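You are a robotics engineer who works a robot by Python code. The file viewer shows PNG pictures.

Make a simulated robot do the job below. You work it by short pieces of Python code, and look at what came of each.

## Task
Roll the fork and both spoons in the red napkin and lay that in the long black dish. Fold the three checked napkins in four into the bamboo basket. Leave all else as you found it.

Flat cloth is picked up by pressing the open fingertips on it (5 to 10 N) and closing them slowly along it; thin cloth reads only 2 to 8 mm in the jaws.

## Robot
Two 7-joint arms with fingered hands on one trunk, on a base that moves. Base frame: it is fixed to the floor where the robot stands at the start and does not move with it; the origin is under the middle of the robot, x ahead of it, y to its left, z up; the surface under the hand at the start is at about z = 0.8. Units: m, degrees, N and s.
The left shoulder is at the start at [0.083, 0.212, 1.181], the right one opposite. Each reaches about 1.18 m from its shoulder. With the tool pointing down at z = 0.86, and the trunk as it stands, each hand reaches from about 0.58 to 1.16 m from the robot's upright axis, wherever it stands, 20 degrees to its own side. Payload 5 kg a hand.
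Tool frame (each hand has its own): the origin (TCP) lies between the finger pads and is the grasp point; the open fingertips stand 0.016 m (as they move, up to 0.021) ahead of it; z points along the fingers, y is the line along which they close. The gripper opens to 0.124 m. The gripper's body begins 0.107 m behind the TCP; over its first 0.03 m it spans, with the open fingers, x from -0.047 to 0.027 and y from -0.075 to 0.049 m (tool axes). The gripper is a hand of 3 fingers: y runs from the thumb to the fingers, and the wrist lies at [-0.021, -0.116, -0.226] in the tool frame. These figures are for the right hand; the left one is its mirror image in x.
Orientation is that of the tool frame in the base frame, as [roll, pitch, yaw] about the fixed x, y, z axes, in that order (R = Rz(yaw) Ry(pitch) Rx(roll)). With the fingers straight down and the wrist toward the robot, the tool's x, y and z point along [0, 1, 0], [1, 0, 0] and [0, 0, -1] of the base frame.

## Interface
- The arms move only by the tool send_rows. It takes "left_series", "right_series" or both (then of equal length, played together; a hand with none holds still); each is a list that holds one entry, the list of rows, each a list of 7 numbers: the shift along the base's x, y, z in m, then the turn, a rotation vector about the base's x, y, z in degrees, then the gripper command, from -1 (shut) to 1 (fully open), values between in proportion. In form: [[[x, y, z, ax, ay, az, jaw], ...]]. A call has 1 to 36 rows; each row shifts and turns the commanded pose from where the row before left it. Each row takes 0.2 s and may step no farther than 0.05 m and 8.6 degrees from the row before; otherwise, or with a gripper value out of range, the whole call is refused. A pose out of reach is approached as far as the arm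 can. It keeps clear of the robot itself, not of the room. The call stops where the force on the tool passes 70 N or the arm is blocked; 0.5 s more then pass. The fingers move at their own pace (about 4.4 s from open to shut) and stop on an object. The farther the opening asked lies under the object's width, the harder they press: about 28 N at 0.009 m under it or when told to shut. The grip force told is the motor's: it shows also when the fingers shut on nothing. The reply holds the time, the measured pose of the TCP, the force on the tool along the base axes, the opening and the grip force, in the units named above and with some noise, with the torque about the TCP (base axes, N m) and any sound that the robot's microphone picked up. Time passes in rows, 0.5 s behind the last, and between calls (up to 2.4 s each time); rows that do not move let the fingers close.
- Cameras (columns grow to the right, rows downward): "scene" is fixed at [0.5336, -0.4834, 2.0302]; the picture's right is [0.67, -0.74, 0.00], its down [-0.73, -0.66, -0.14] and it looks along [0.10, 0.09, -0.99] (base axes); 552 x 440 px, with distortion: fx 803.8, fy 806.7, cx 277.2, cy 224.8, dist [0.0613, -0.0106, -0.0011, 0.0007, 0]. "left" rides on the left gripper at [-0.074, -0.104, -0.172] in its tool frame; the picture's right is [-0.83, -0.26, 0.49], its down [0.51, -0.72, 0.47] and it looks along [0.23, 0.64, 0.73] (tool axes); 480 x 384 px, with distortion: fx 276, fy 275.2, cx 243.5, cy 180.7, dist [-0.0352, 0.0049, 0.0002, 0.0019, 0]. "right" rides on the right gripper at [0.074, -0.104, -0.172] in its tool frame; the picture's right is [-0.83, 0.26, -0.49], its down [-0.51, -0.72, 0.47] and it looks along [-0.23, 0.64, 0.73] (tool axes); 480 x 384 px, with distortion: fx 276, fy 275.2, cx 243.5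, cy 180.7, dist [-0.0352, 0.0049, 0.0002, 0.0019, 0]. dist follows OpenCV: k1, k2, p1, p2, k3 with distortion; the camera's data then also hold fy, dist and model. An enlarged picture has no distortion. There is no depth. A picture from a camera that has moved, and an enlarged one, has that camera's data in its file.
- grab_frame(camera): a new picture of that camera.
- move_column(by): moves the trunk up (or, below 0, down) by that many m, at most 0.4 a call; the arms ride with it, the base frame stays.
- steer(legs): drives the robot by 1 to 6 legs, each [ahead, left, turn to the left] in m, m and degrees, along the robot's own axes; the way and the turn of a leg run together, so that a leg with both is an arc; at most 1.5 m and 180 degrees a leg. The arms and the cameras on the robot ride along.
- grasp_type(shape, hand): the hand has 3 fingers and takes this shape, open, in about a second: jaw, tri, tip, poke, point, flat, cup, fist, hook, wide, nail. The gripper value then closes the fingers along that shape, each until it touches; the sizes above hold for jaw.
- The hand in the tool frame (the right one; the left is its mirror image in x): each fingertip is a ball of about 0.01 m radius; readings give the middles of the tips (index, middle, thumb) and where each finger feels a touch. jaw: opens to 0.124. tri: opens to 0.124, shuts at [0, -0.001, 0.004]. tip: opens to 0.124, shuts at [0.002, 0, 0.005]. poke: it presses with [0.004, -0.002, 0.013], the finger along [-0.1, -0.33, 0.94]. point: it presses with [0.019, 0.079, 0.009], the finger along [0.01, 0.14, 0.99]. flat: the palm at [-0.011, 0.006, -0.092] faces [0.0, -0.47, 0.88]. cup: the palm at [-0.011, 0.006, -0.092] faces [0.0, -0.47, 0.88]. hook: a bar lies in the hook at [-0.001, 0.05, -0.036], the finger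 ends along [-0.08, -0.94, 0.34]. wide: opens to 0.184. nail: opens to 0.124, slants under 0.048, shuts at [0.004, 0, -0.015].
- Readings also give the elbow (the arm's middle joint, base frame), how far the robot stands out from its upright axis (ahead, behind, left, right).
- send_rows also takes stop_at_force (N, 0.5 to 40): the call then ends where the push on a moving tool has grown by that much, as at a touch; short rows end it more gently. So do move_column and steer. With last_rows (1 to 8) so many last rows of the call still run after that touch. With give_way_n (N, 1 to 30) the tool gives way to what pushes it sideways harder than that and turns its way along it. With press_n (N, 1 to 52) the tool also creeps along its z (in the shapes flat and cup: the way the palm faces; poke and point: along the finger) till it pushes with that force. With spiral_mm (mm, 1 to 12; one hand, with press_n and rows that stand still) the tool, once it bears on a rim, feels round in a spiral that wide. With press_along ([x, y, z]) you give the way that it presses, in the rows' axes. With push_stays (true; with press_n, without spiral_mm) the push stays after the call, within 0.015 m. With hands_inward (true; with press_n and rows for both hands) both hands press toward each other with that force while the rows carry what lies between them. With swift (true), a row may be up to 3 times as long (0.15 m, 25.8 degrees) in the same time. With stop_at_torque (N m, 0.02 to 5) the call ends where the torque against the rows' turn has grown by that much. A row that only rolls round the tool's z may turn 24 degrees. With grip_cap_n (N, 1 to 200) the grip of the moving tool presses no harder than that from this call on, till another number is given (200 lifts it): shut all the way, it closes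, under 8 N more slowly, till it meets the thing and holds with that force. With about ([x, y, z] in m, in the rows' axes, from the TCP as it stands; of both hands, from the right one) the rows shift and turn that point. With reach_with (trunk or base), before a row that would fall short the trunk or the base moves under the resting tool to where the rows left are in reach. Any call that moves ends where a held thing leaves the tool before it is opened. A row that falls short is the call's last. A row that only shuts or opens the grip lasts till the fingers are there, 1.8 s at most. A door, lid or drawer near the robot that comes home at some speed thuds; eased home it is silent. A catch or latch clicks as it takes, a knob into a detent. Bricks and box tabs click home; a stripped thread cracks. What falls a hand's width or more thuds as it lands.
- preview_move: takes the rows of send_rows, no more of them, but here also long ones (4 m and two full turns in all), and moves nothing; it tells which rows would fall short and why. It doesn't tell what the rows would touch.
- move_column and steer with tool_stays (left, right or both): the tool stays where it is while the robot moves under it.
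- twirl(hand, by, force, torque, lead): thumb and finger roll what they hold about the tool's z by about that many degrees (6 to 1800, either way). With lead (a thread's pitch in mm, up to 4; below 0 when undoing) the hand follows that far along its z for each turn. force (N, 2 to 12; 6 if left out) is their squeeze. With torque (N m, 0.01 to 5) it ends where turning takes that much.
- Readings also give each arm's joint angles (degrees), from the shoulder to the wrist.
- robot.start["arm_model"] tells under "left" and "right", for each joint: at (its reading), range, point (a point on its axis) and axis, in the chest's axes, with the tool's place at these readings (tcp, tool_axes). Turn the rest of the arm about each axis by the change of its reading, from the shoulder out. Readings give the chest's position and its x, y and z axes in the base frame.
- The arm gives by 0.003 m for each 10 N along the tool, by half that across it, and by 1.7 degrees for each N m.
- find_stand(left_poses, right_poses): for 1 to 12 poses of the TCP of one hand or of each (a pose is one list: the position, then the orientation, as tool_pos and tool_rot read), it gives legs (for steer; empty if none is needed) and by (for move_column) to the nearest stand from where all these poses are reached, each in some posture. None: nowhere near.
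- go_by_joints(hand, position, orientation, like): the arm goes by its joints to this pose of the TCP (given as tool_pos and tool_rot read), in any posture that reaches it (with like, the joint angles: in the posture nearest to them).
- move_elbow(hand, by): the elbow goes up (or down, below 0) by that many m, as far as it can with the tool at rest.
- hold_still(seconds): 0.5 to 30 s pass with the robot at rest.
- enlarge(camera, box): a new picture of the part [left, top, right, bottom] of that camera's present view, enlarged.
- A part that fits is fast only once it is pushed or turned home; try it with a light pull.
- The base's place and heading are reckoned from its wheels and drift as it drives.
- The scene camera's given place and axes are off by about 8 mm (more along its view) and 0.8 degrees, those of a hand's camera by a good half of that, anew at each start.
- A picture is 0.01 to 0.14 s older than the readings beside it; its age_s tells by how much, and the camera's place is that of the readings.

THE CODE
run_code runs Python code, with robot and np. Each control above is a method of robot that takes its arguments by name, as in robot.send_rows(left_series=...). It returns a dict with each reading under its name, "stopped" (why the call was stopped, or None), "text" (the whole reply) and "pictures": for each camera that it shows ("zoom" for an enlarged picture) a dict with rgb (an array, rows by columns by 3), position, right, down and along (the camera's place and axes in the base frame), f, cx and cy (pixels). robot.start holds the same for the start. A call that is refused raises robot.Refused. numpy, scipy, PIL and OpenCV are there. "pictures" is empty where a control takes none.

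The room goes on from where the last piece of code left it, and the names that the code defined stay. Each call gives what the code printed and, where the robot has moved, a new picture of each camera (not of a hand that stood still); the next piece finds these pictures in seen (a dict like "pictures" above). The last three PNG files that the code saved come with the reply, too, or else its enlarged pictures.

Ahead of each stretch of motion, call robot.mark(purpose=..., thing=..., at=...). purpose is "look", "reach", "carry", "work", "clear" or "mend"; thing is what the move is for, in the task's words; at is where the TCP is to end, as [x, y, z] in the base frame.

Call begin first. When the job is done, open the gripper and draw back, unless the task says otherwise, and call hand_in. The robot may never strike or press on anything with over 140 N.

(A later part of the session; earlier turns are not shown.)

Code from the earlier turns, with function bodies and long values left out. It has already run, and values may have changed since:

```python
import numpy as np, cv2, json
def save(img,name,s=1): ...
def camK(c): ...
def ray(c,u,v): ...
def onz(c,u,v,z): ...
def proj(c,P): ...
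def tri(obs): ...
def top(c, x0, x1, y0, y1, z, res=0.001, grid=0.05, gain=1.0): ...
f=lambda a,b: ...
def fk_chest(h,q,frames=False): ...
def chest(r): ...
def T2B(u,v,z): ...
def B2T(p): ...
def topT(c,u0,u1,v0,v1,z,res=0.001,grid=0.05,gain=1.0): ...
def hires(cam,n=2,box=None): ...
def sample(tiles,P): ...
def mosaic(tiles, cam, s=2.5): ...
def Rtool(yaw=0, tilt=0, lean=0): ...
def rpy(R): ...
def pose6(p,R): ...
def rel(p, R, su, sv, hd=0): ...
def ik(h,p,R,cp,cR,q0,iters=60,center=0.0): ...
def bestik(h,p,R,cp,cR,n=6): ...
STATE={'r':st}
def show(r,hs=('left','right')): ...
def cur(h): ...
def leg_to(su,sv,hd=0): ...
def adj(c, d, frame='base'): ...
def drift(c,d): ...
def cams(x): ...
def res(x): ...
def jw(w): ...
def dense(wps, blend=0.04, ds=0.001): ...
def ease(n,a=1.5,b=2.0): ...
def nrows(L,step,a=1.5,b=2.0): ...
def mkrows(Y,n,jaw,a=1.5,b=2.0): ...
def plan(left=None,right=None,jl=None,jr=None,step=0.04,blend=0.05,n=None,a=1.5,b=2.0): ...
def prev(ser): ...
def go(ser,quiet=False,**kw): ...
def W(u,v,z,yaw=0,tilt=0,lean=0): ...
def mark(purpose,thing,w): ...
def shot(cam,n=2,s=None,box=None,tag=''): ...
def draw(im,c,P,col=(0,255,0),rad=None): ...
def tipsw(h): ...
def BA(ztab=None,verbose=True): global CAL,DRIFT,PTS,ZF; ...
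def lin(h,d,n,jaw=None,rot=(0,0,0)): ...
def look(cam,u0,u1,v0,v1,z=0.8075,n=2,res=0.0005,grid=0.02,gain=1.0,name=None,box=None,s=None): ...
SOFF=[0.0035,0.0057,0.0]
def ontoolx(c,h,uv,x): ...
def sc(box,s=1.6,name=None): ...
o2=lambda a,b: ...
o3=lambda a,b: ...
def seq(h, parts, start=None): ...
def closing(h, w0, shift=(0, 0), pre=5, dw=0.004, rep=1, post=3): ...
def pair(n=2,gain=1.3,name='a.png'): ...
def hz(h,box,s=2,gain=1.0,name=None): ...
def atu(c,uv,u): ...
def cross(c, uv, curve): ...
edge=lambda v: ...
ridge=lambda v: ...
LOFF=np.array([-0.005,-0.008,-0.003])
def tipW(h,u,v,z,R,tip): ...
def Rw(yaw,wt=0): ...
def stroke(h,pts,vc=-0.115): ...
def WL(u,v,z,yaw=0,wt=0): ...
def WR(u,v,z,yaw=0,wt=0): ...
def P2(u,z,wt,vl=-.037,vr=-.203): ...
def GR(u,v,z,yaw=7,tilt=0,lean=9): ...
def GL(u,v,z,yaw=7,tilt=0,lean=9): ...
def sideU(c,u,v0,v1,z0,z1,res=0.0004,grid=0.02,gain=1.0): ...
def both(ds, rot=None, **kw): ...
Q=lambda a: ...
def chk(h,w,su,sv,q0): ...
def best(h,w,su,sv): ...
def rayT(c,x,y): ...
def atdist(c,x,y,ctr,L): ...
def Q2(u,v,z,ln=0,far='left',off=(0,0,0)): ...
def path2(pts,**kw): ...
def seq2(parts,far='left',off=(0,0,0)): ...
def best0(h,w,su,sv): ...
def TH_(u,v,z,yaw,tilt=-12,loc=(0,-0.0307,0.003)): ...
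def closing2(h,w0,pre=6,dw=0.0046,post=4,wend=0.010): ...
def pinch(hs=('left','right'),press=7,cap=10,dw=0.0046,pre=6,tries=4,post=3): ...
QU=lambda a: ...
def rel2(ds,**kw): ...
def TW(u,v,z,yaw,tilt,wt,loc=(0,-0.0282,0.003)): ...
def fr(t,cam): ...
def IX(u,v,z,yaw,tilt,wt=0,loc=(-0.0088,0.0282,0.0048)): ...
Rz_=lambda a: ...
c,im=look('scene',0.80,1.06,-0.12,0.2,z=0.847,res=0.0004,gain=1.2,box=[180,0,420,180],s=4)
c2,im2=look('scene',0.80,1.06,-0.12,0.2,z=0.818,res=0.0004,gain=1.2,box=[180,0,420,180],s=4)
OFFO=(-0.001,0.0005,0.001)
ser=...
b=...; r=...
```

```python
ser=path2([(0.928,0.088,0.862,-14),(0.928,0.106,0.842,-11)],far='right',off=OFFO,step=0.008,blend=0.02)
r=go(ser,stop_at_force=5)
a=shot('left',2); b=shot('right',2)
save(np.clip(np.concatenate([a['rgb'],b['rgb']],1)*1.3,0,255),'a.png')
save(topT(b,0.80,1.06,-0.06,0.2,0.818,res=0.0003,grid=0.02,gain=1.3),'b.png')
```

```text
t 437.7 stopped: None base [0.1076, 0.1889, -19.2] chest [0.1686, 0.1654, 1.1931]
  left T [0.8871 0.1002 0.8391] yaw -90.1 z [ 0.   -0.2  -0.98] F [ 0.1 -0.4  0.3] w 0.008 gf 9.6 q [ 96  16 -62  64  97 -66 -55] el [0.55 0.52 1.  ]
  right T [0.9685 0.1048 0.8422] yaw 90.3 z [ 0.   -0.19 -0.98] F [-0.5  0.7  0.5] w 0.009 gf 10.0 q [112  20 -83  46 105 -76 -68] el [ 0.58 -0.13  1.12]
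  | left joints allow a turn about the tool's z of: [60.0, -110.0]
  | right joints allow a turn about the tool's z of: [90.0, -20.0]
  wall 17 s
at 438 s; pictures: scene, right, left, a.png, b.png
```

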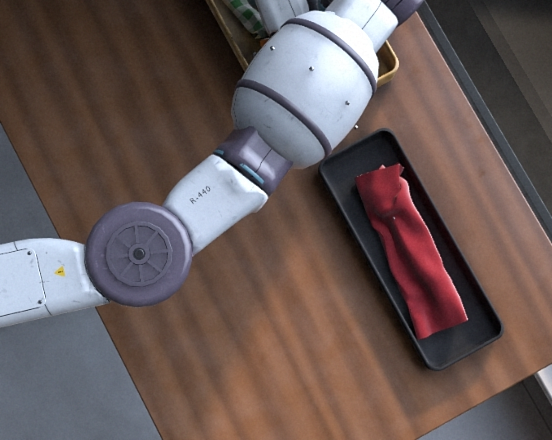

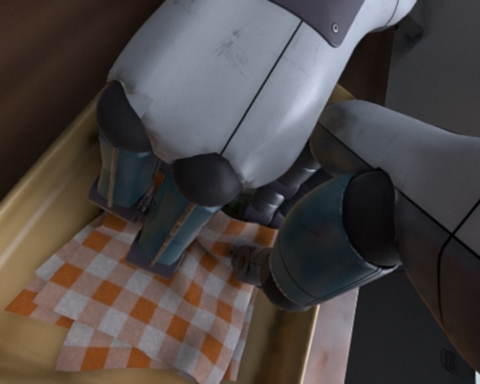

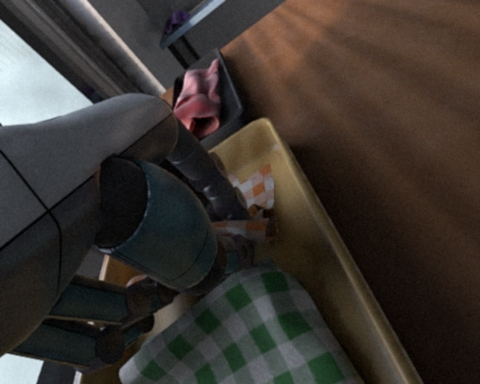

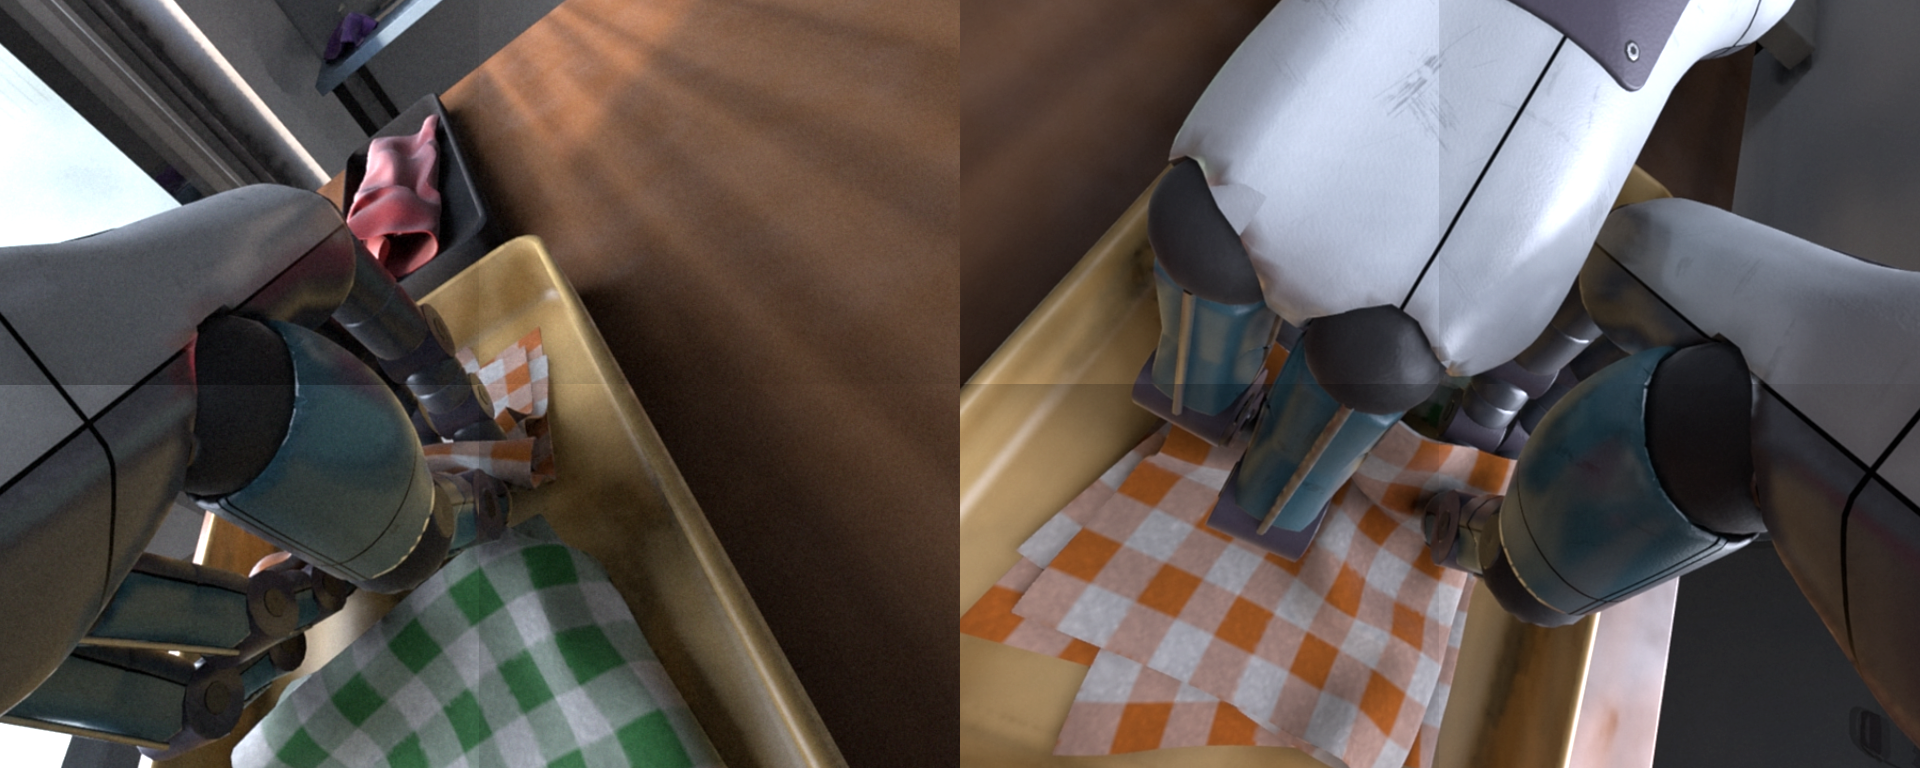

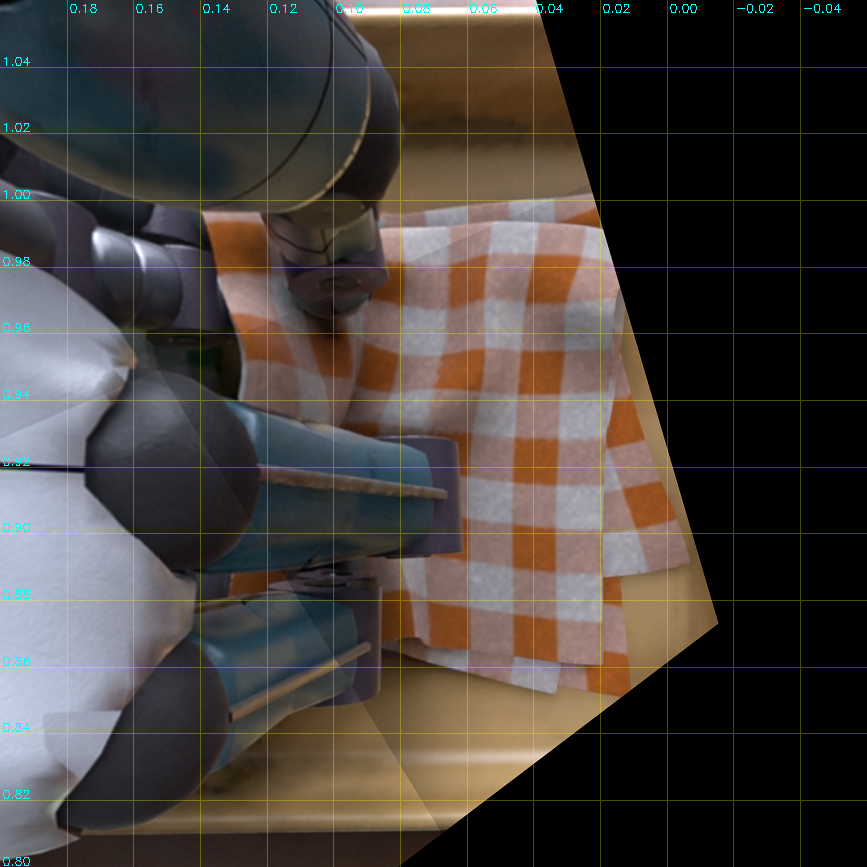

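```python
mark('clear','orange checked napkin',W(0.96,0.15,0.92))
ser=seq2([((0.928,0.120,0.839,-8),-1.0,3),((0.928,0.125,0.841,-2),jw(0.026),3),((0.928,0.142,0.846,14),jw(0.026),3),((0.928,0.168,0.848,15),jw(0.026),3),((0.928,0.172,0.88,8),jw(0.03),3),((0.925,0.16,0.93,0),jw(0.03),3)],far='right',off=OFFO)
r=prev(ser)
if 'every row is in reach' in r['text']:
    r=go(ser)
    a=shot('left',2); b=shot('right',2)
    save(np.clip(np.concatenate([a['rgb'],b['rgb']],1)*1.3,0,255),'a.png')
    save(np.concatenate([topT(a,0.80,1.06,-0.04,0.32,0.816,res=0.0004,grid=0.02,gain=1.5),topT(b,0.80,1.06,-0.04,0.32,0.819,res=0.0004,grid=0.02,gain=1.5)],1),'b.png')
```

```text
preview [18, 18] every row is in reach
left fingertips at the last pose, as now bent (base frame): [[0.874, -0.155, 0.924], [0.896, -0.164, 0.924], [0.888, -0.137, 0.926]]
right fingertips at the last pose, as now bent (base frame): [[0.959, -0.157, 0.926], [0.983, -0.162, 0.927], [0.96, -0.178, 0.928]]
t 441.8 stopped: None base [0.1076, 0.1889, -19.2] chest [0.1686, 0.1656, 1.1933]
  left T [0.884  0.1554 0.9274] yaw -90.1 z [ 0. -0. -1.] F [-0.2 -0.2 -0.1] w 0.0291 gf 0.1 q [105  19 -64  69  94 -77 -46] el [0.57 0.55 1.07]
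  right T [0.965  0.1604 0.9295] yaw 89.9 z [-0. -0. -1.] F [-0.3  0.5 -0.1] w 0.0291 gf 0.0 q [114  20 -78  49 112 -77 -65] el [ 0.58 -0.13  1.14]
  | left joints allow a turn about the tool's z of: [70.0, -110.0]
  | right joints allow a turn about the tool's z of: [90.0, -20.0]
  wall 21 s
at 442 s; pictures: scene, right, left, a.png, b.png
```

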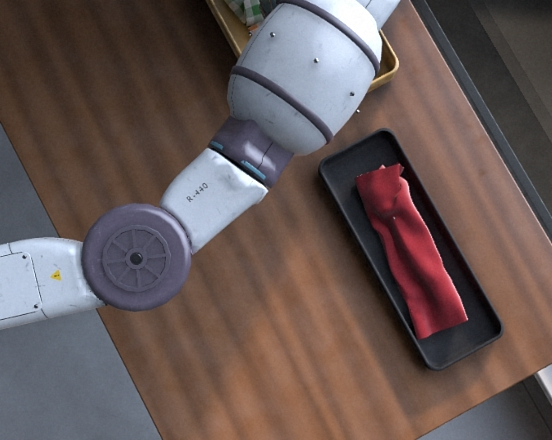

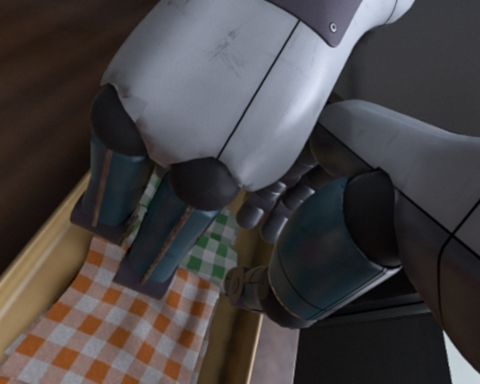

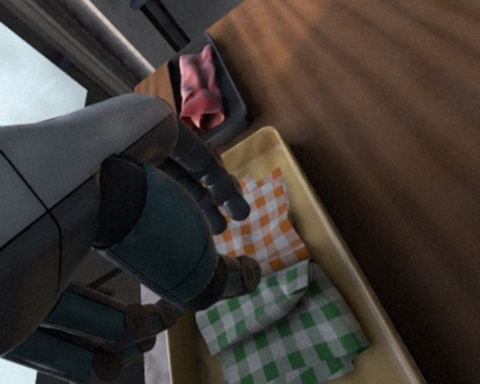

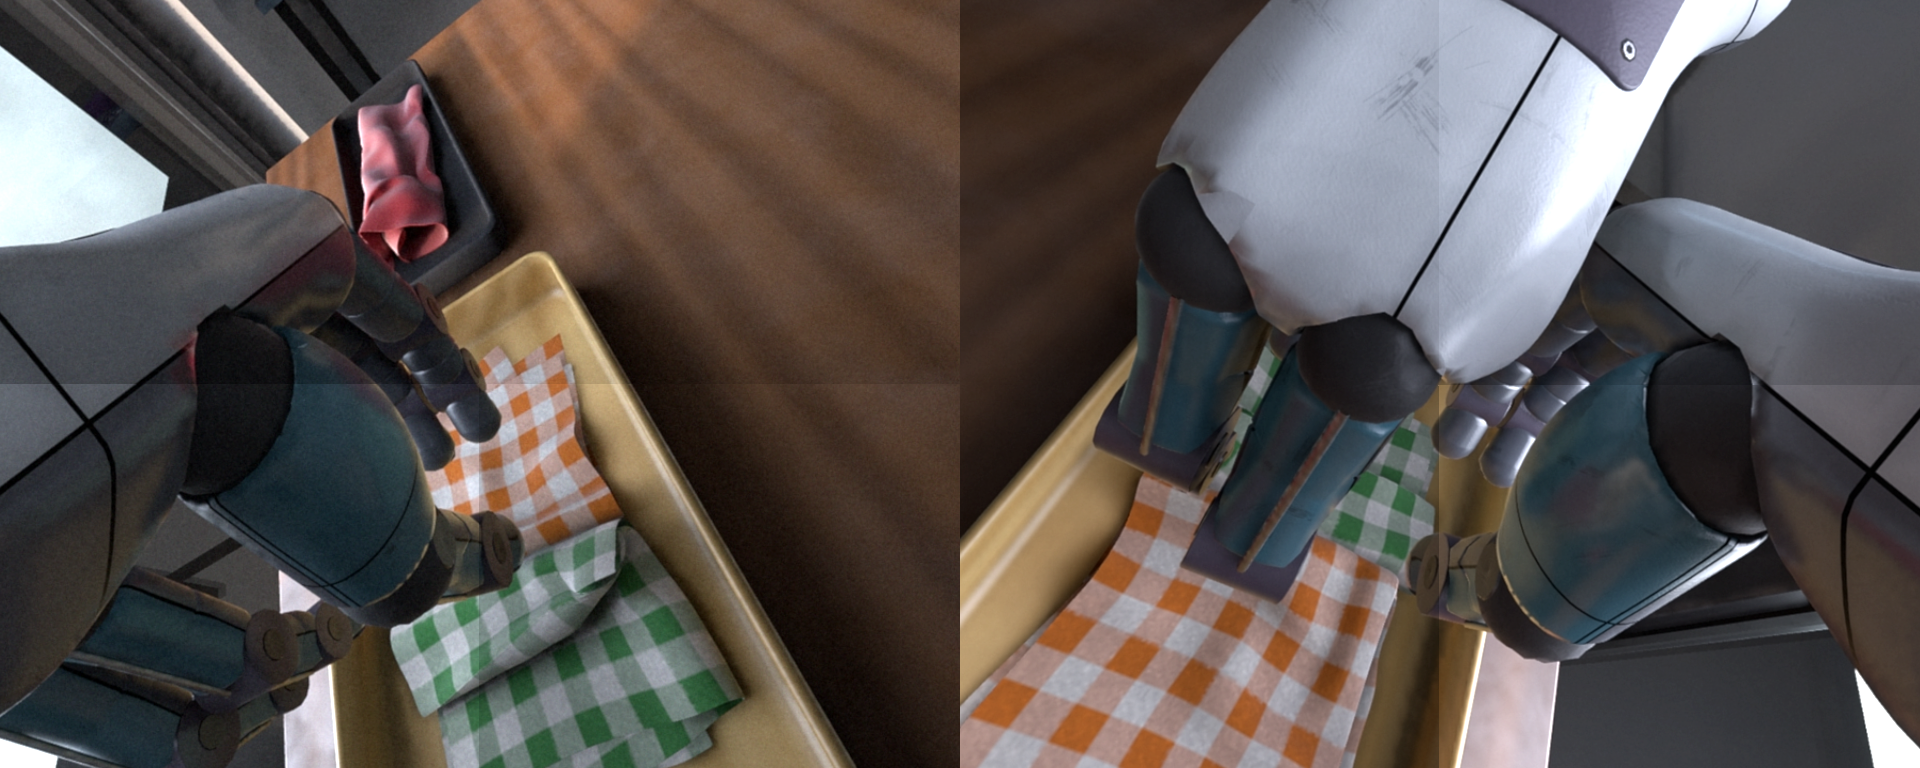

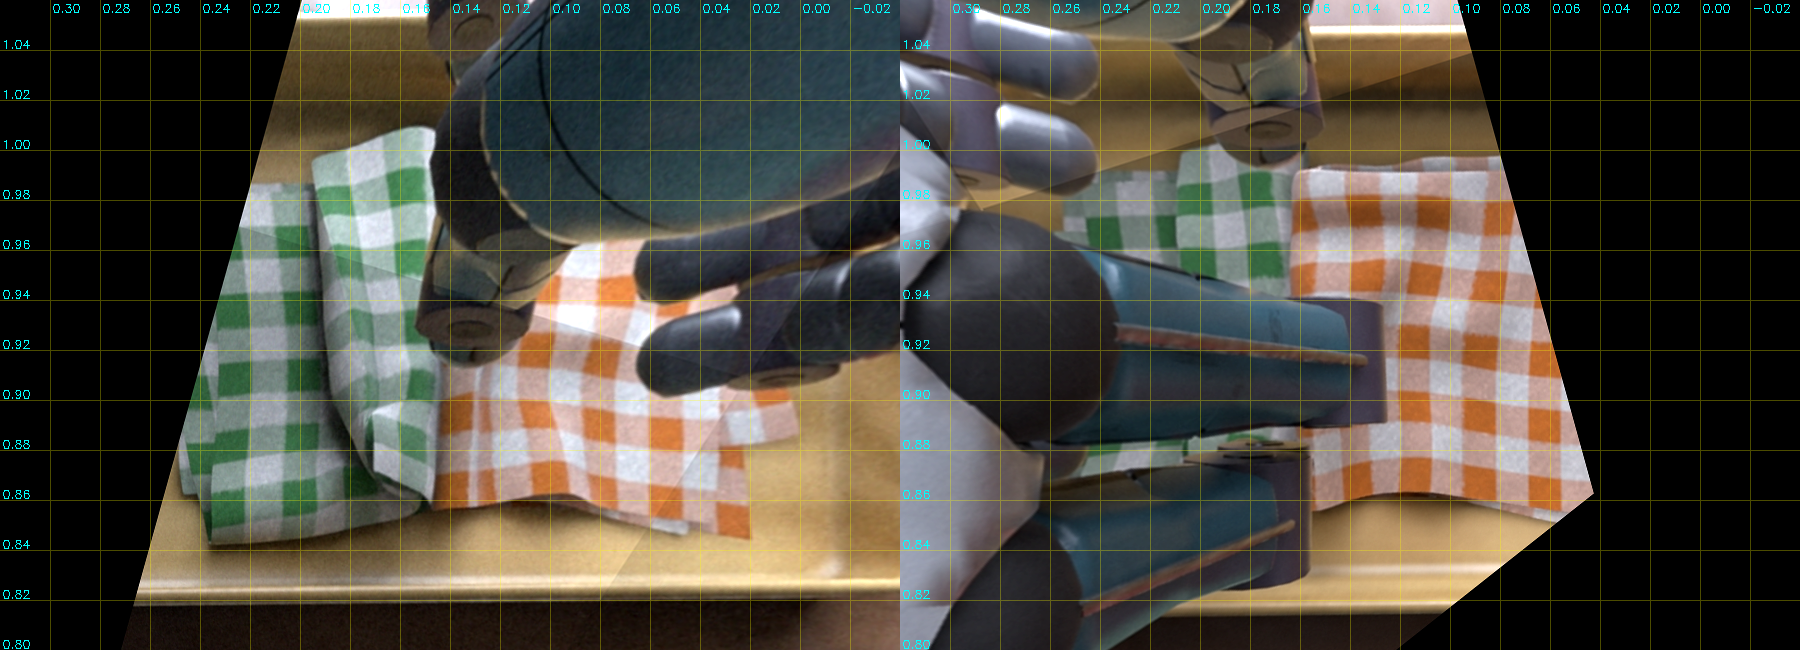

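```python
import inspect
show(STATE['r'])
cs=shot('scene',2)
cs=dict(cs); cs['position']=cs['position']+T2B(*SOFF)
save(topT(cs,0.45,1.12,-0.45,0.80,0.812,res=0.001,grid=0.05),'a.png')
cl,im=look('left',0.80,1.06,-0.05,0.34,z=0.815,res=0.0004,name='b.png')
cr,im=look('right',0.80,1.06,-0.05,0.34,z=0.818,res=0.0004,name='c.png')
```

```text
t 441.8 stopped: None base [0.1076, 0.1889, -19.2] chest [0.1686, 0.1656, 1.1933]
  left T [0.884  0.1554 0.9274] yaw -90.1 z [ 0. -0. -1.] F [-0.2 -0.2 -0.1] w 0.0291 gf 0.1 q [105  19 -64  69  94 -77 -46] el [0.57 0.55 1.07]
  right T [0.965  0.1604 0.9295] yaw 89.9 z [-0. -0. -1.] F [-0.3  0.5 -0.1] w 0.0291 gf 0.0 q [114  20 -78  49 112 -77 -65] el [ 0.58 -0.13  1.14]
  | left joints allow a turn about the tool's z of: [70.0, -110.0]
  | right joints allow a turn about the tool's z of: [90.0, -20.0]
at 442 s; pictures: a.png, b.png, c.png
```

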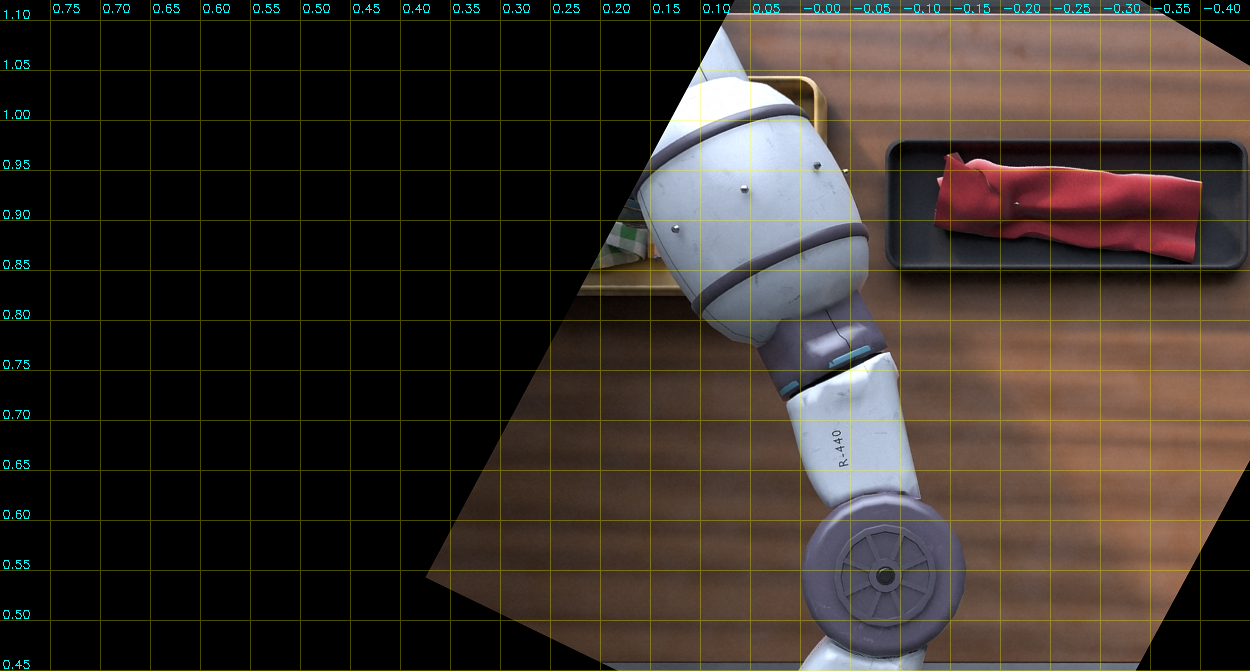

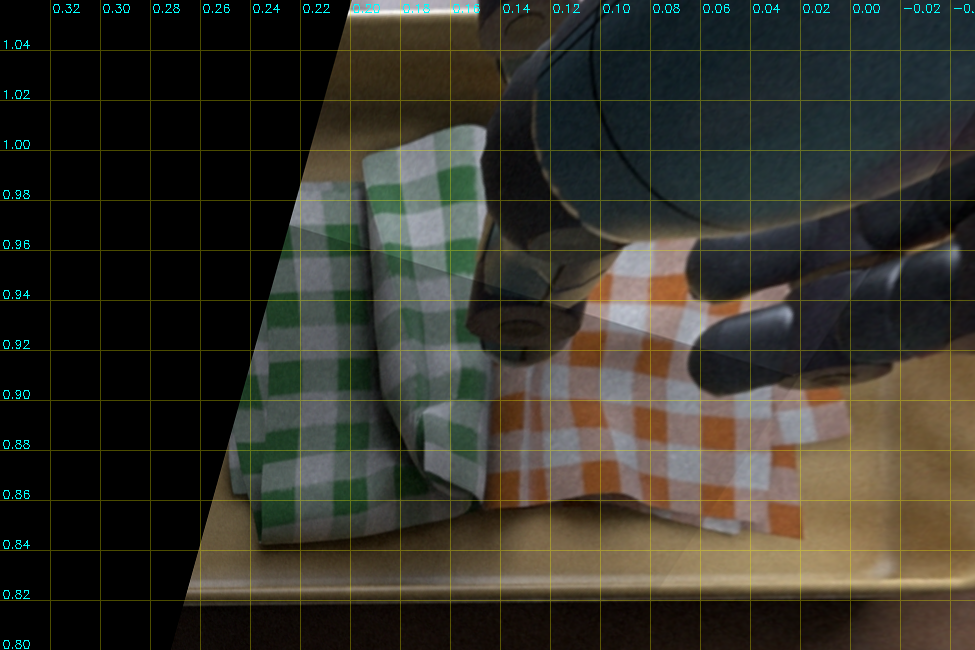

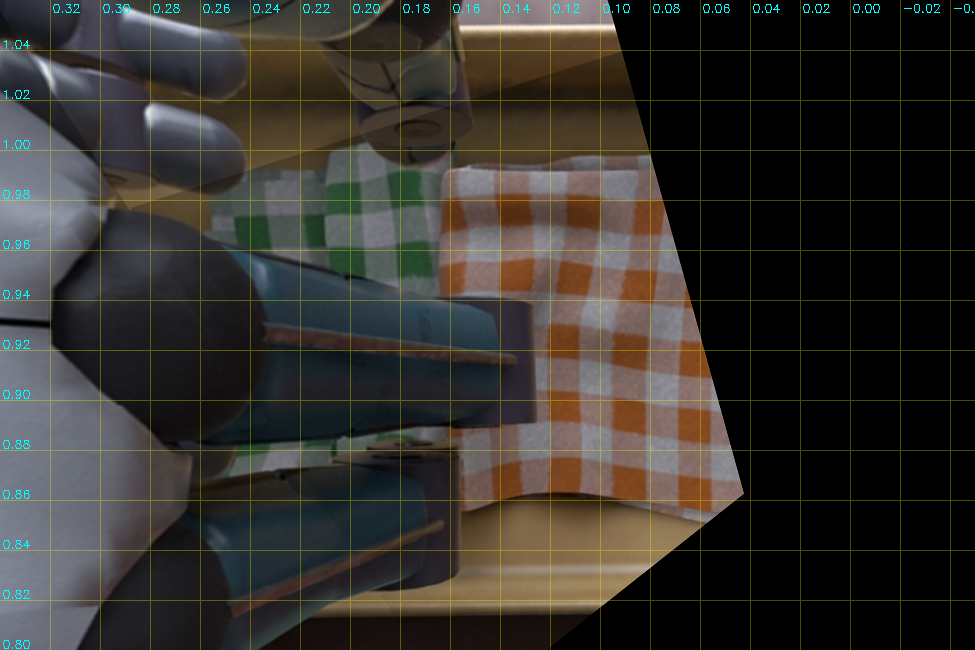

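```python
save(np.clip(cl['rgb']*1.3,0,255),'a.png'); save(np.clip(cr['rgb']*1.3,0,255),'b.png')
print(cl['rgb'].shape, B2T(cl['position']), B2T(cr['position']))
print(B2T(cl['along']),B2T(cr['along']))
for h in ('left','right'): print(h,[B2T(t).round(4) for t in tipsw(h)])
```

```text
(768, 960, 3) [0.80837628 0.25451484 1.09638149] [0.88843297 0.0651272  1.0992544 ]
[ 0.23305172 -0.64151146 -0.73083472] [ 0.23083809  0.63921827 -0.7335277 ]
left [array([0.8756, 0.131 , 0.9224]), array([0.899 , 0.1311, 0.9232]), array([0.8841, 0.18  , 0.9238])]
right [array([0.9566, 0.1852, 0.9248]), array([0.9815, 0.1853, 0.9242]), array([0.9645, 0.1346, 0.9253])]
at 442 s; pictures: a.png, b.png
```

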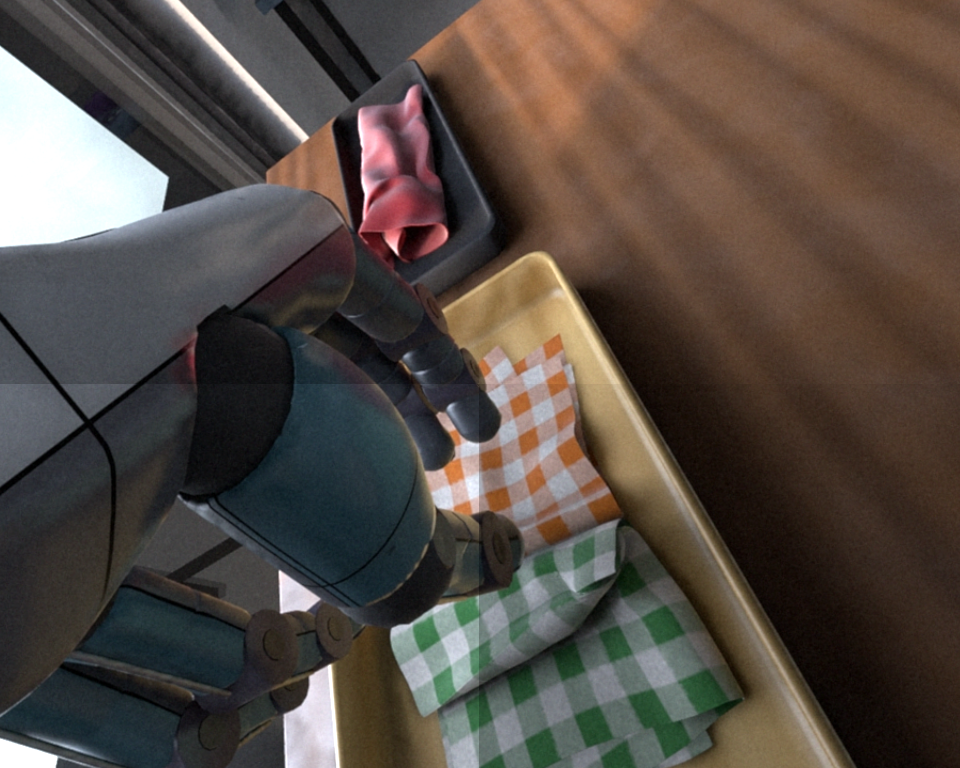

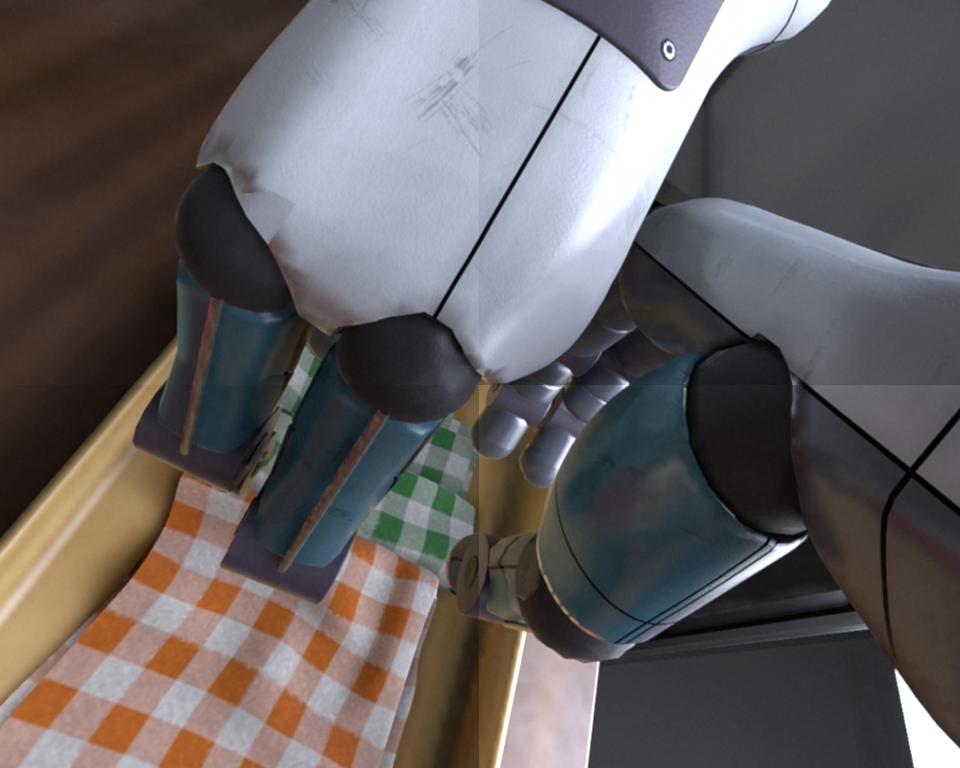

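```python
zl=hz('left',[185,235,385,384],2,1.4,'a.png'); zr=hz('right',[130,170,280,320],2,1.4,'b.png')
print(zl['rgb'].shape,zr['rgb'].shape)
```

```text
(768, 960, 3) (768, 960, 3)
at 442 s; pictures: a.png, b.png
```

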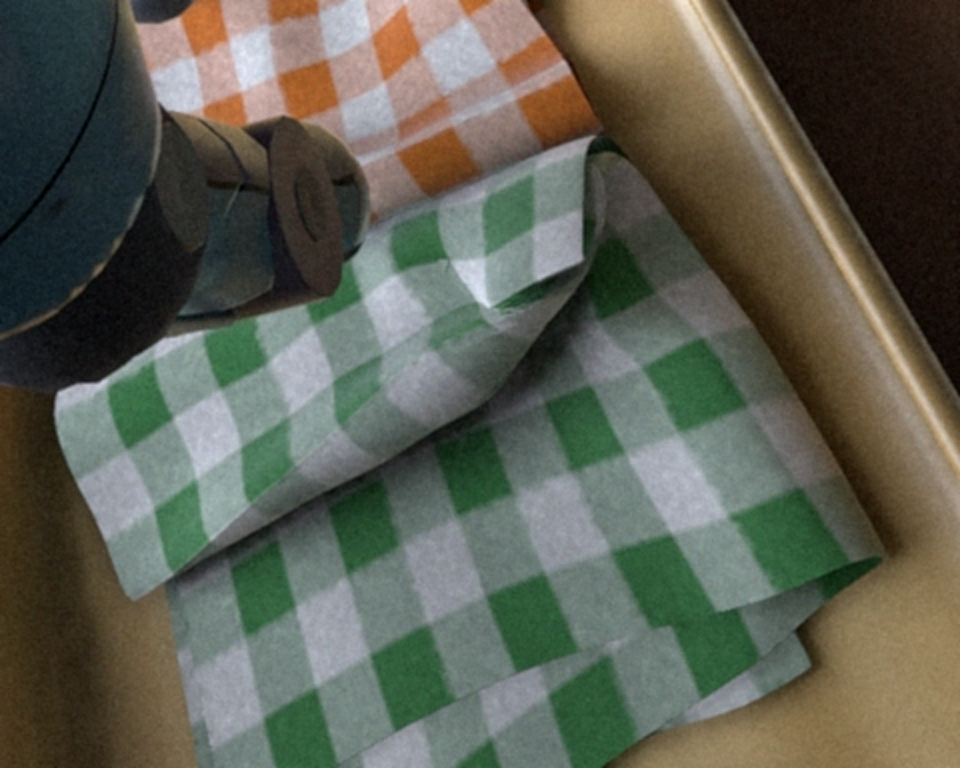

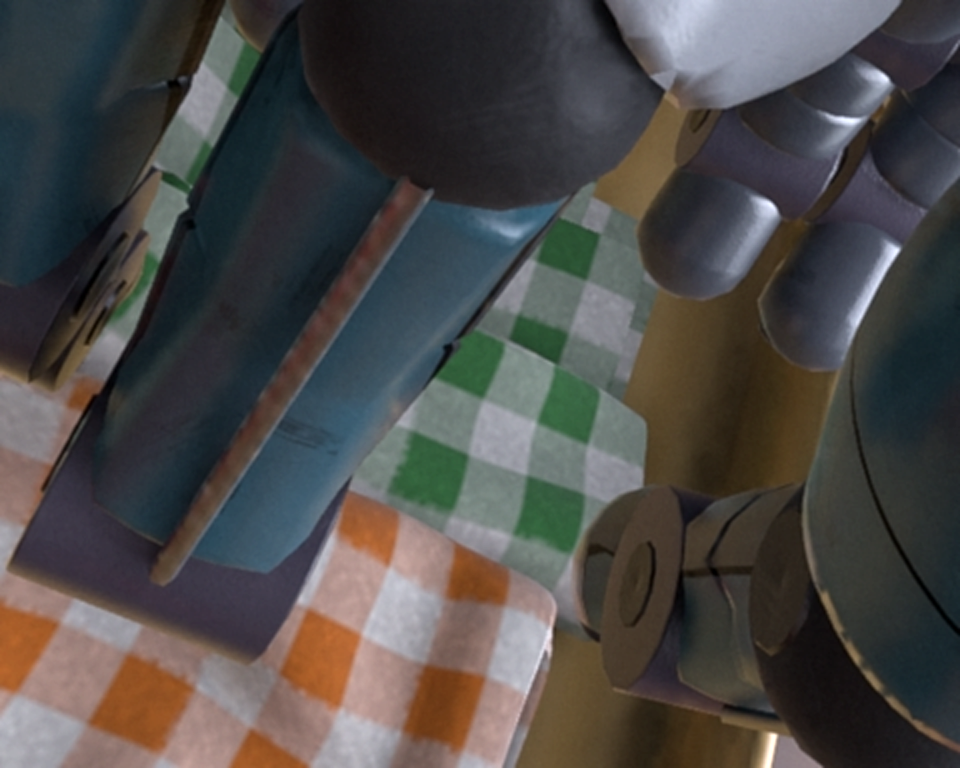

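```python
print(OFFO, LOFF)
zr2=dict(zr); zr2['position']=zr['position']+T2B(-0.001,-0.007,-0.003)
for nm,a,b in [('corner',(135,598),(645,425)),('edge sq',(185,525),(568,408)),('hinge sq',(138,403),(553,513)),('h2',(235,352),(430,470)),('e2',(268,462),(472,360)),('body1',(262,588),(540,340)),('body2',(300,738),(570,250))]:
    X,e=tri([(zl,*a),(zr2,*b)]); print(nm,B2T(X).round(4),np.round(e,4))
for nm,a in [('near hinge',(590,140)),('near corner',(583,260)),('edge mid',(480,402)),('edge',(330,490)),('body nl',(885,558)),('c2',(808,668))]:
    print(nm,[B2T(onz(zl,*a,z)).round(3)[:2] for z in (0.812,0.82,0.83,0.84)])
```

```text
(-0.001, 0.0005, 0.001) [-0.005 -0.008 -0.003]
corner [0.9946 0.1965 0.8198] [0.002 0.002]
edge sq [0.9742 0.1887 0.8261] [0.0014 0.0014]
hinge sq [0.9762 0.1635 0.833 ] [0.0015 0.0015]
h2 [0.9504 0.1617 0.8302] [0.0009 0.0009]
e2 [0.9488 0.1856 0.8315] [0.0017 0.0017]
body1 [0.9646 0.2041 0.8177] [0.0021 0.0021]
body2 [0.9647 0.2304 0.8152] [0.0019 0.0019]
near hinge [array([0.861, 0.147]), array([0.859, 0.15 ]), array([0.857, 0.154]), array([0.855, 0.158])]
near corner [array([0.873, 0.17 ]), array([0.871, 0.172]), array([0.869, 0.175]), array([0.866, 0.178])]
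edge mid [array([0.905, 0.187]), array([0.902, 0.189]), array([0.899, 0.191]), array([0.896, 0.193])]
edge [array([0.944, 0.19 ]), array([0.94 , 0.192]), array([0.936, 0.195]), array([0.931, 0.197])]
body nl [array([0.843, 0.236]), array([0.842, 0.237]), array([0.841, 0.237]), array([0.84 , 0.238])]
c2 [array([0.864, 0.247]), array([0.862, 0.247]), array([0.86 , 0.247]), array([0.858, 0.248])]
at 442 s; pictures: none, as the robot has not moved
```

```python
def B2(v,z,ln=-20,w=0.05,u=0.929):
    a=np.radians(ln); y=w/2+0.0105
    dv=y*np.cos(a)+0.004*np.sin(a); dz=y*np.sin(a)-0.004*np.cos(a)
    return (u,v-dv,z-dz,ln)
pts=[B2(0.224,0.875),B2(0.220,0.829)]
print(pts)
ser=path2(pts,far='right',off=(0.002,-0.003,0.001),jl=jw(0.05),jr=jw(0.05),step=0.025,blend=0.02)
prev(ser)
pts2=pts+[B2(0.198,0.829),B2(0.18,0.836),B2(0.165,0.845),B2(0.145,0.847),B2(0.122,0.843)]
prev(path2(pts2,far='right',off=(0.002,-0.003,0.001),jl=jw(0.05),jr=jw(0.05),step=0.025,blend=0.01))
```

```text
[(0.929, np.float64(0.19200899253540293), np.float64(0.8909004855712048), -20), (0.929, np.float64(0.18800899253540293), np.float64(0.8449004855712048), -20)]
preview [9, 9] every row is in reach
left fingertips at the last pose, as now bent (base frame): [[0.884, -0.148, 0.846], [0.906, -0.155, 0.846], [0.907, -0.106, 0.83]]
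right fingertips at the last pose, as now bent (base frame): [[0.976, -0.121, 0.832], [0.999, -0.129, 0.832], [0.968, -0.168, 0.85]]
preview [13, 13] every row is in reach
left fingertips at the last pose, as now bent (base frame): [[0.851, -0.241, 0.86], [0.873, -0.248, 0.86], [0.875, -0.199, 0.844]]
right fingertips at the last pose, as now bent (base frame): [[0.943, -0.213, 0.846], [0.966, -0.221, 0.846], [0.935, -0.261, 0.864]]
at 442 s; pictures: scene
```

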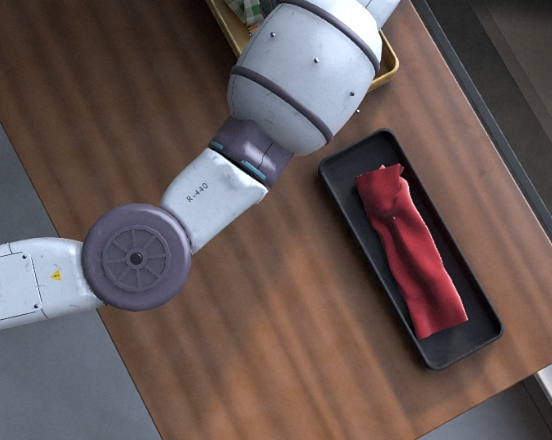

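```python
OF2=(0.002,-0.003,0.001)
mark('mend','green checked napkin',Q2(*B2(0.122,0.843),far='right')[1])
s1=path2(pts,far='right',off=OF2,jl=jw(0.05),jr=jw(0.05),step=0.025,blend=0.02)
w0=Q2(*pts[-1],far='right',off=OF2)
w=[Q2(*p,far='right',off=OF2) for p in [B2(0.198,0.829),B2(0.18,0.835)]]
s1['left_series'][0]+=seq('left',[([x[0] for x in w],jw(0.05),6,dict(blend=0.01))],start=w0[0])
s1['right_series'][0]+=seq('right',[([x[1] for x in w],jw(0.05),6,dict(blend=0.01))],start=w0[1])
r=go(s1)
for h in ('left','right'): print(h,[B2T(t).round(4) for t in tipsw(h)])
zl=hz('left',[150,120,400,320],2,1.4,'a.png'); zr=hz('right',[80,120,330,320],2,1.4,'b.png')
```

```text
t 445.3 stopped: None base [0.1076, 0.1889, -19.2] chest [0.1686, 0.1654, 1.1934]
  left T [0.8911 0.1391 0.8484] yaw -89.9 z [-0.   -0.34 -0.94] F [-0.1  0.1  0.1] w 0.0486 gf 0.0 q [ 92  19 -56  65 104 -66 -62] el [0.54 0.55 0.98]
  right T [0.9685 0.1483 0.8515] yaw 89.8 z [-0.   -0.34 -0.94] F [-1.   1.3  0.1] w 0.048 gf 0.1 q [115  14 -89  44 102 -77 -61] el [ 0.59 -0.08  1.14]
  | left joints allow a turn about the tool's z of: [70.0, -110.0]
  | right joints allow a turn about the tool's z of: [90.0, -20.0]
  wall 8 s
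left [array([0.8831, 0.1055, 0.8549]), array([0.9072, 0.104 , 0.8556]), array([0.8926, 0.1715, 0.8322])]
right [array([0.9599, 0.1788, 0.8354]), array([0.9846, 0.1789, 0.8359]), array([0.9686, 0.113 , 0.8594])]
at 445 s; pictures: scene, right, left, a.png, b.png
```

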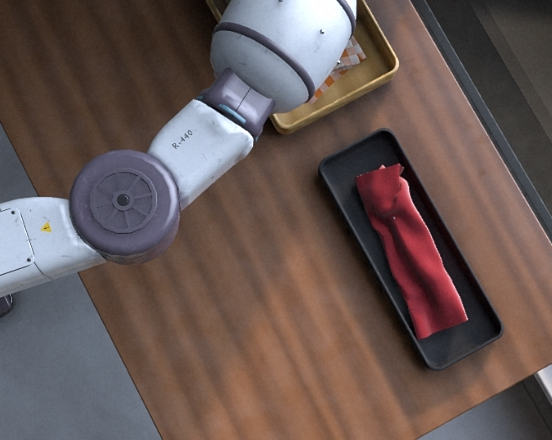

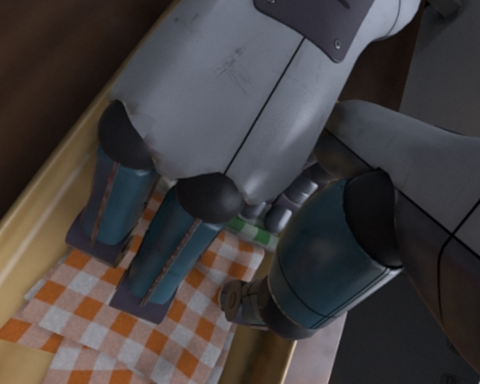

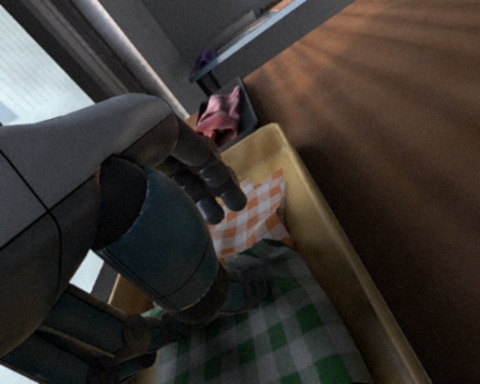

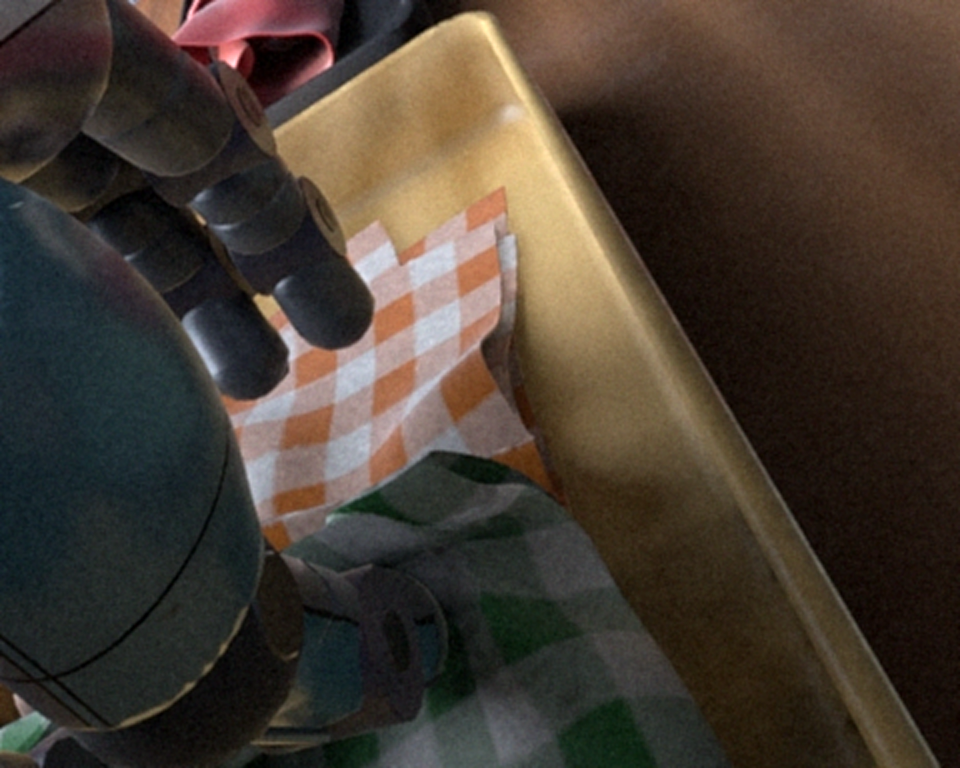

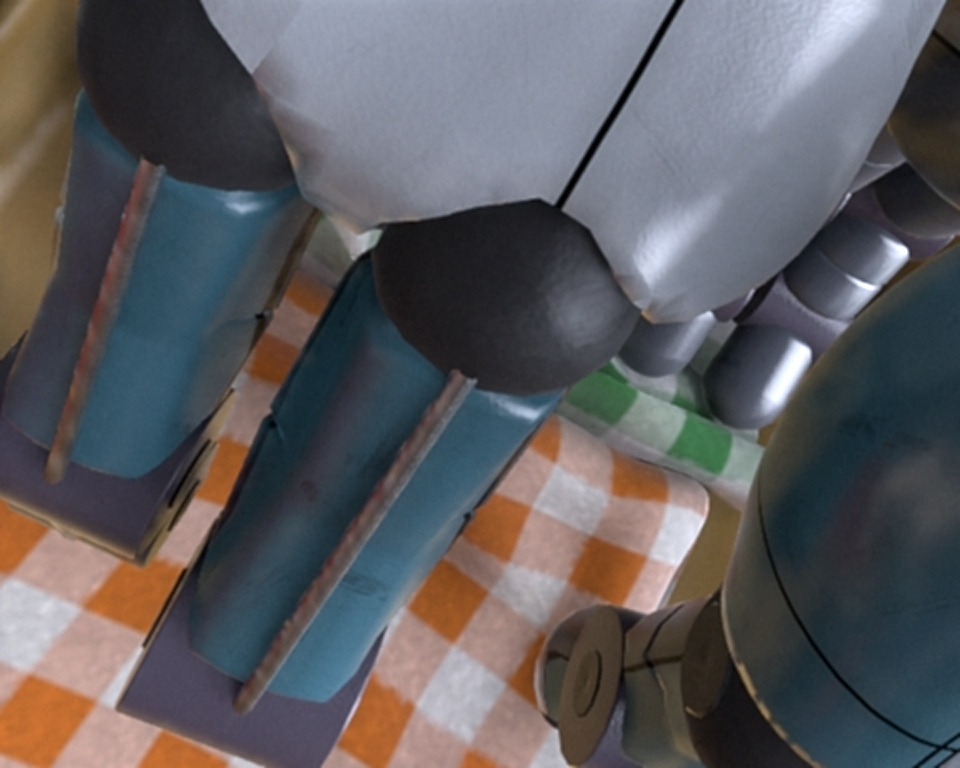

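```python
zl=hz('left',[110,220,330,384],2,2.6,'a.png'); zr=hz('right',[205,175,305,265],2,1.5,'b.png')
cl,im=look('left',0.80,1.06,-0.05,0.34,z=0.818,res=0.0004,name='c.png',gain=2)
```

```text
at 445 s; pictures: a.png, b.png, c.png
```

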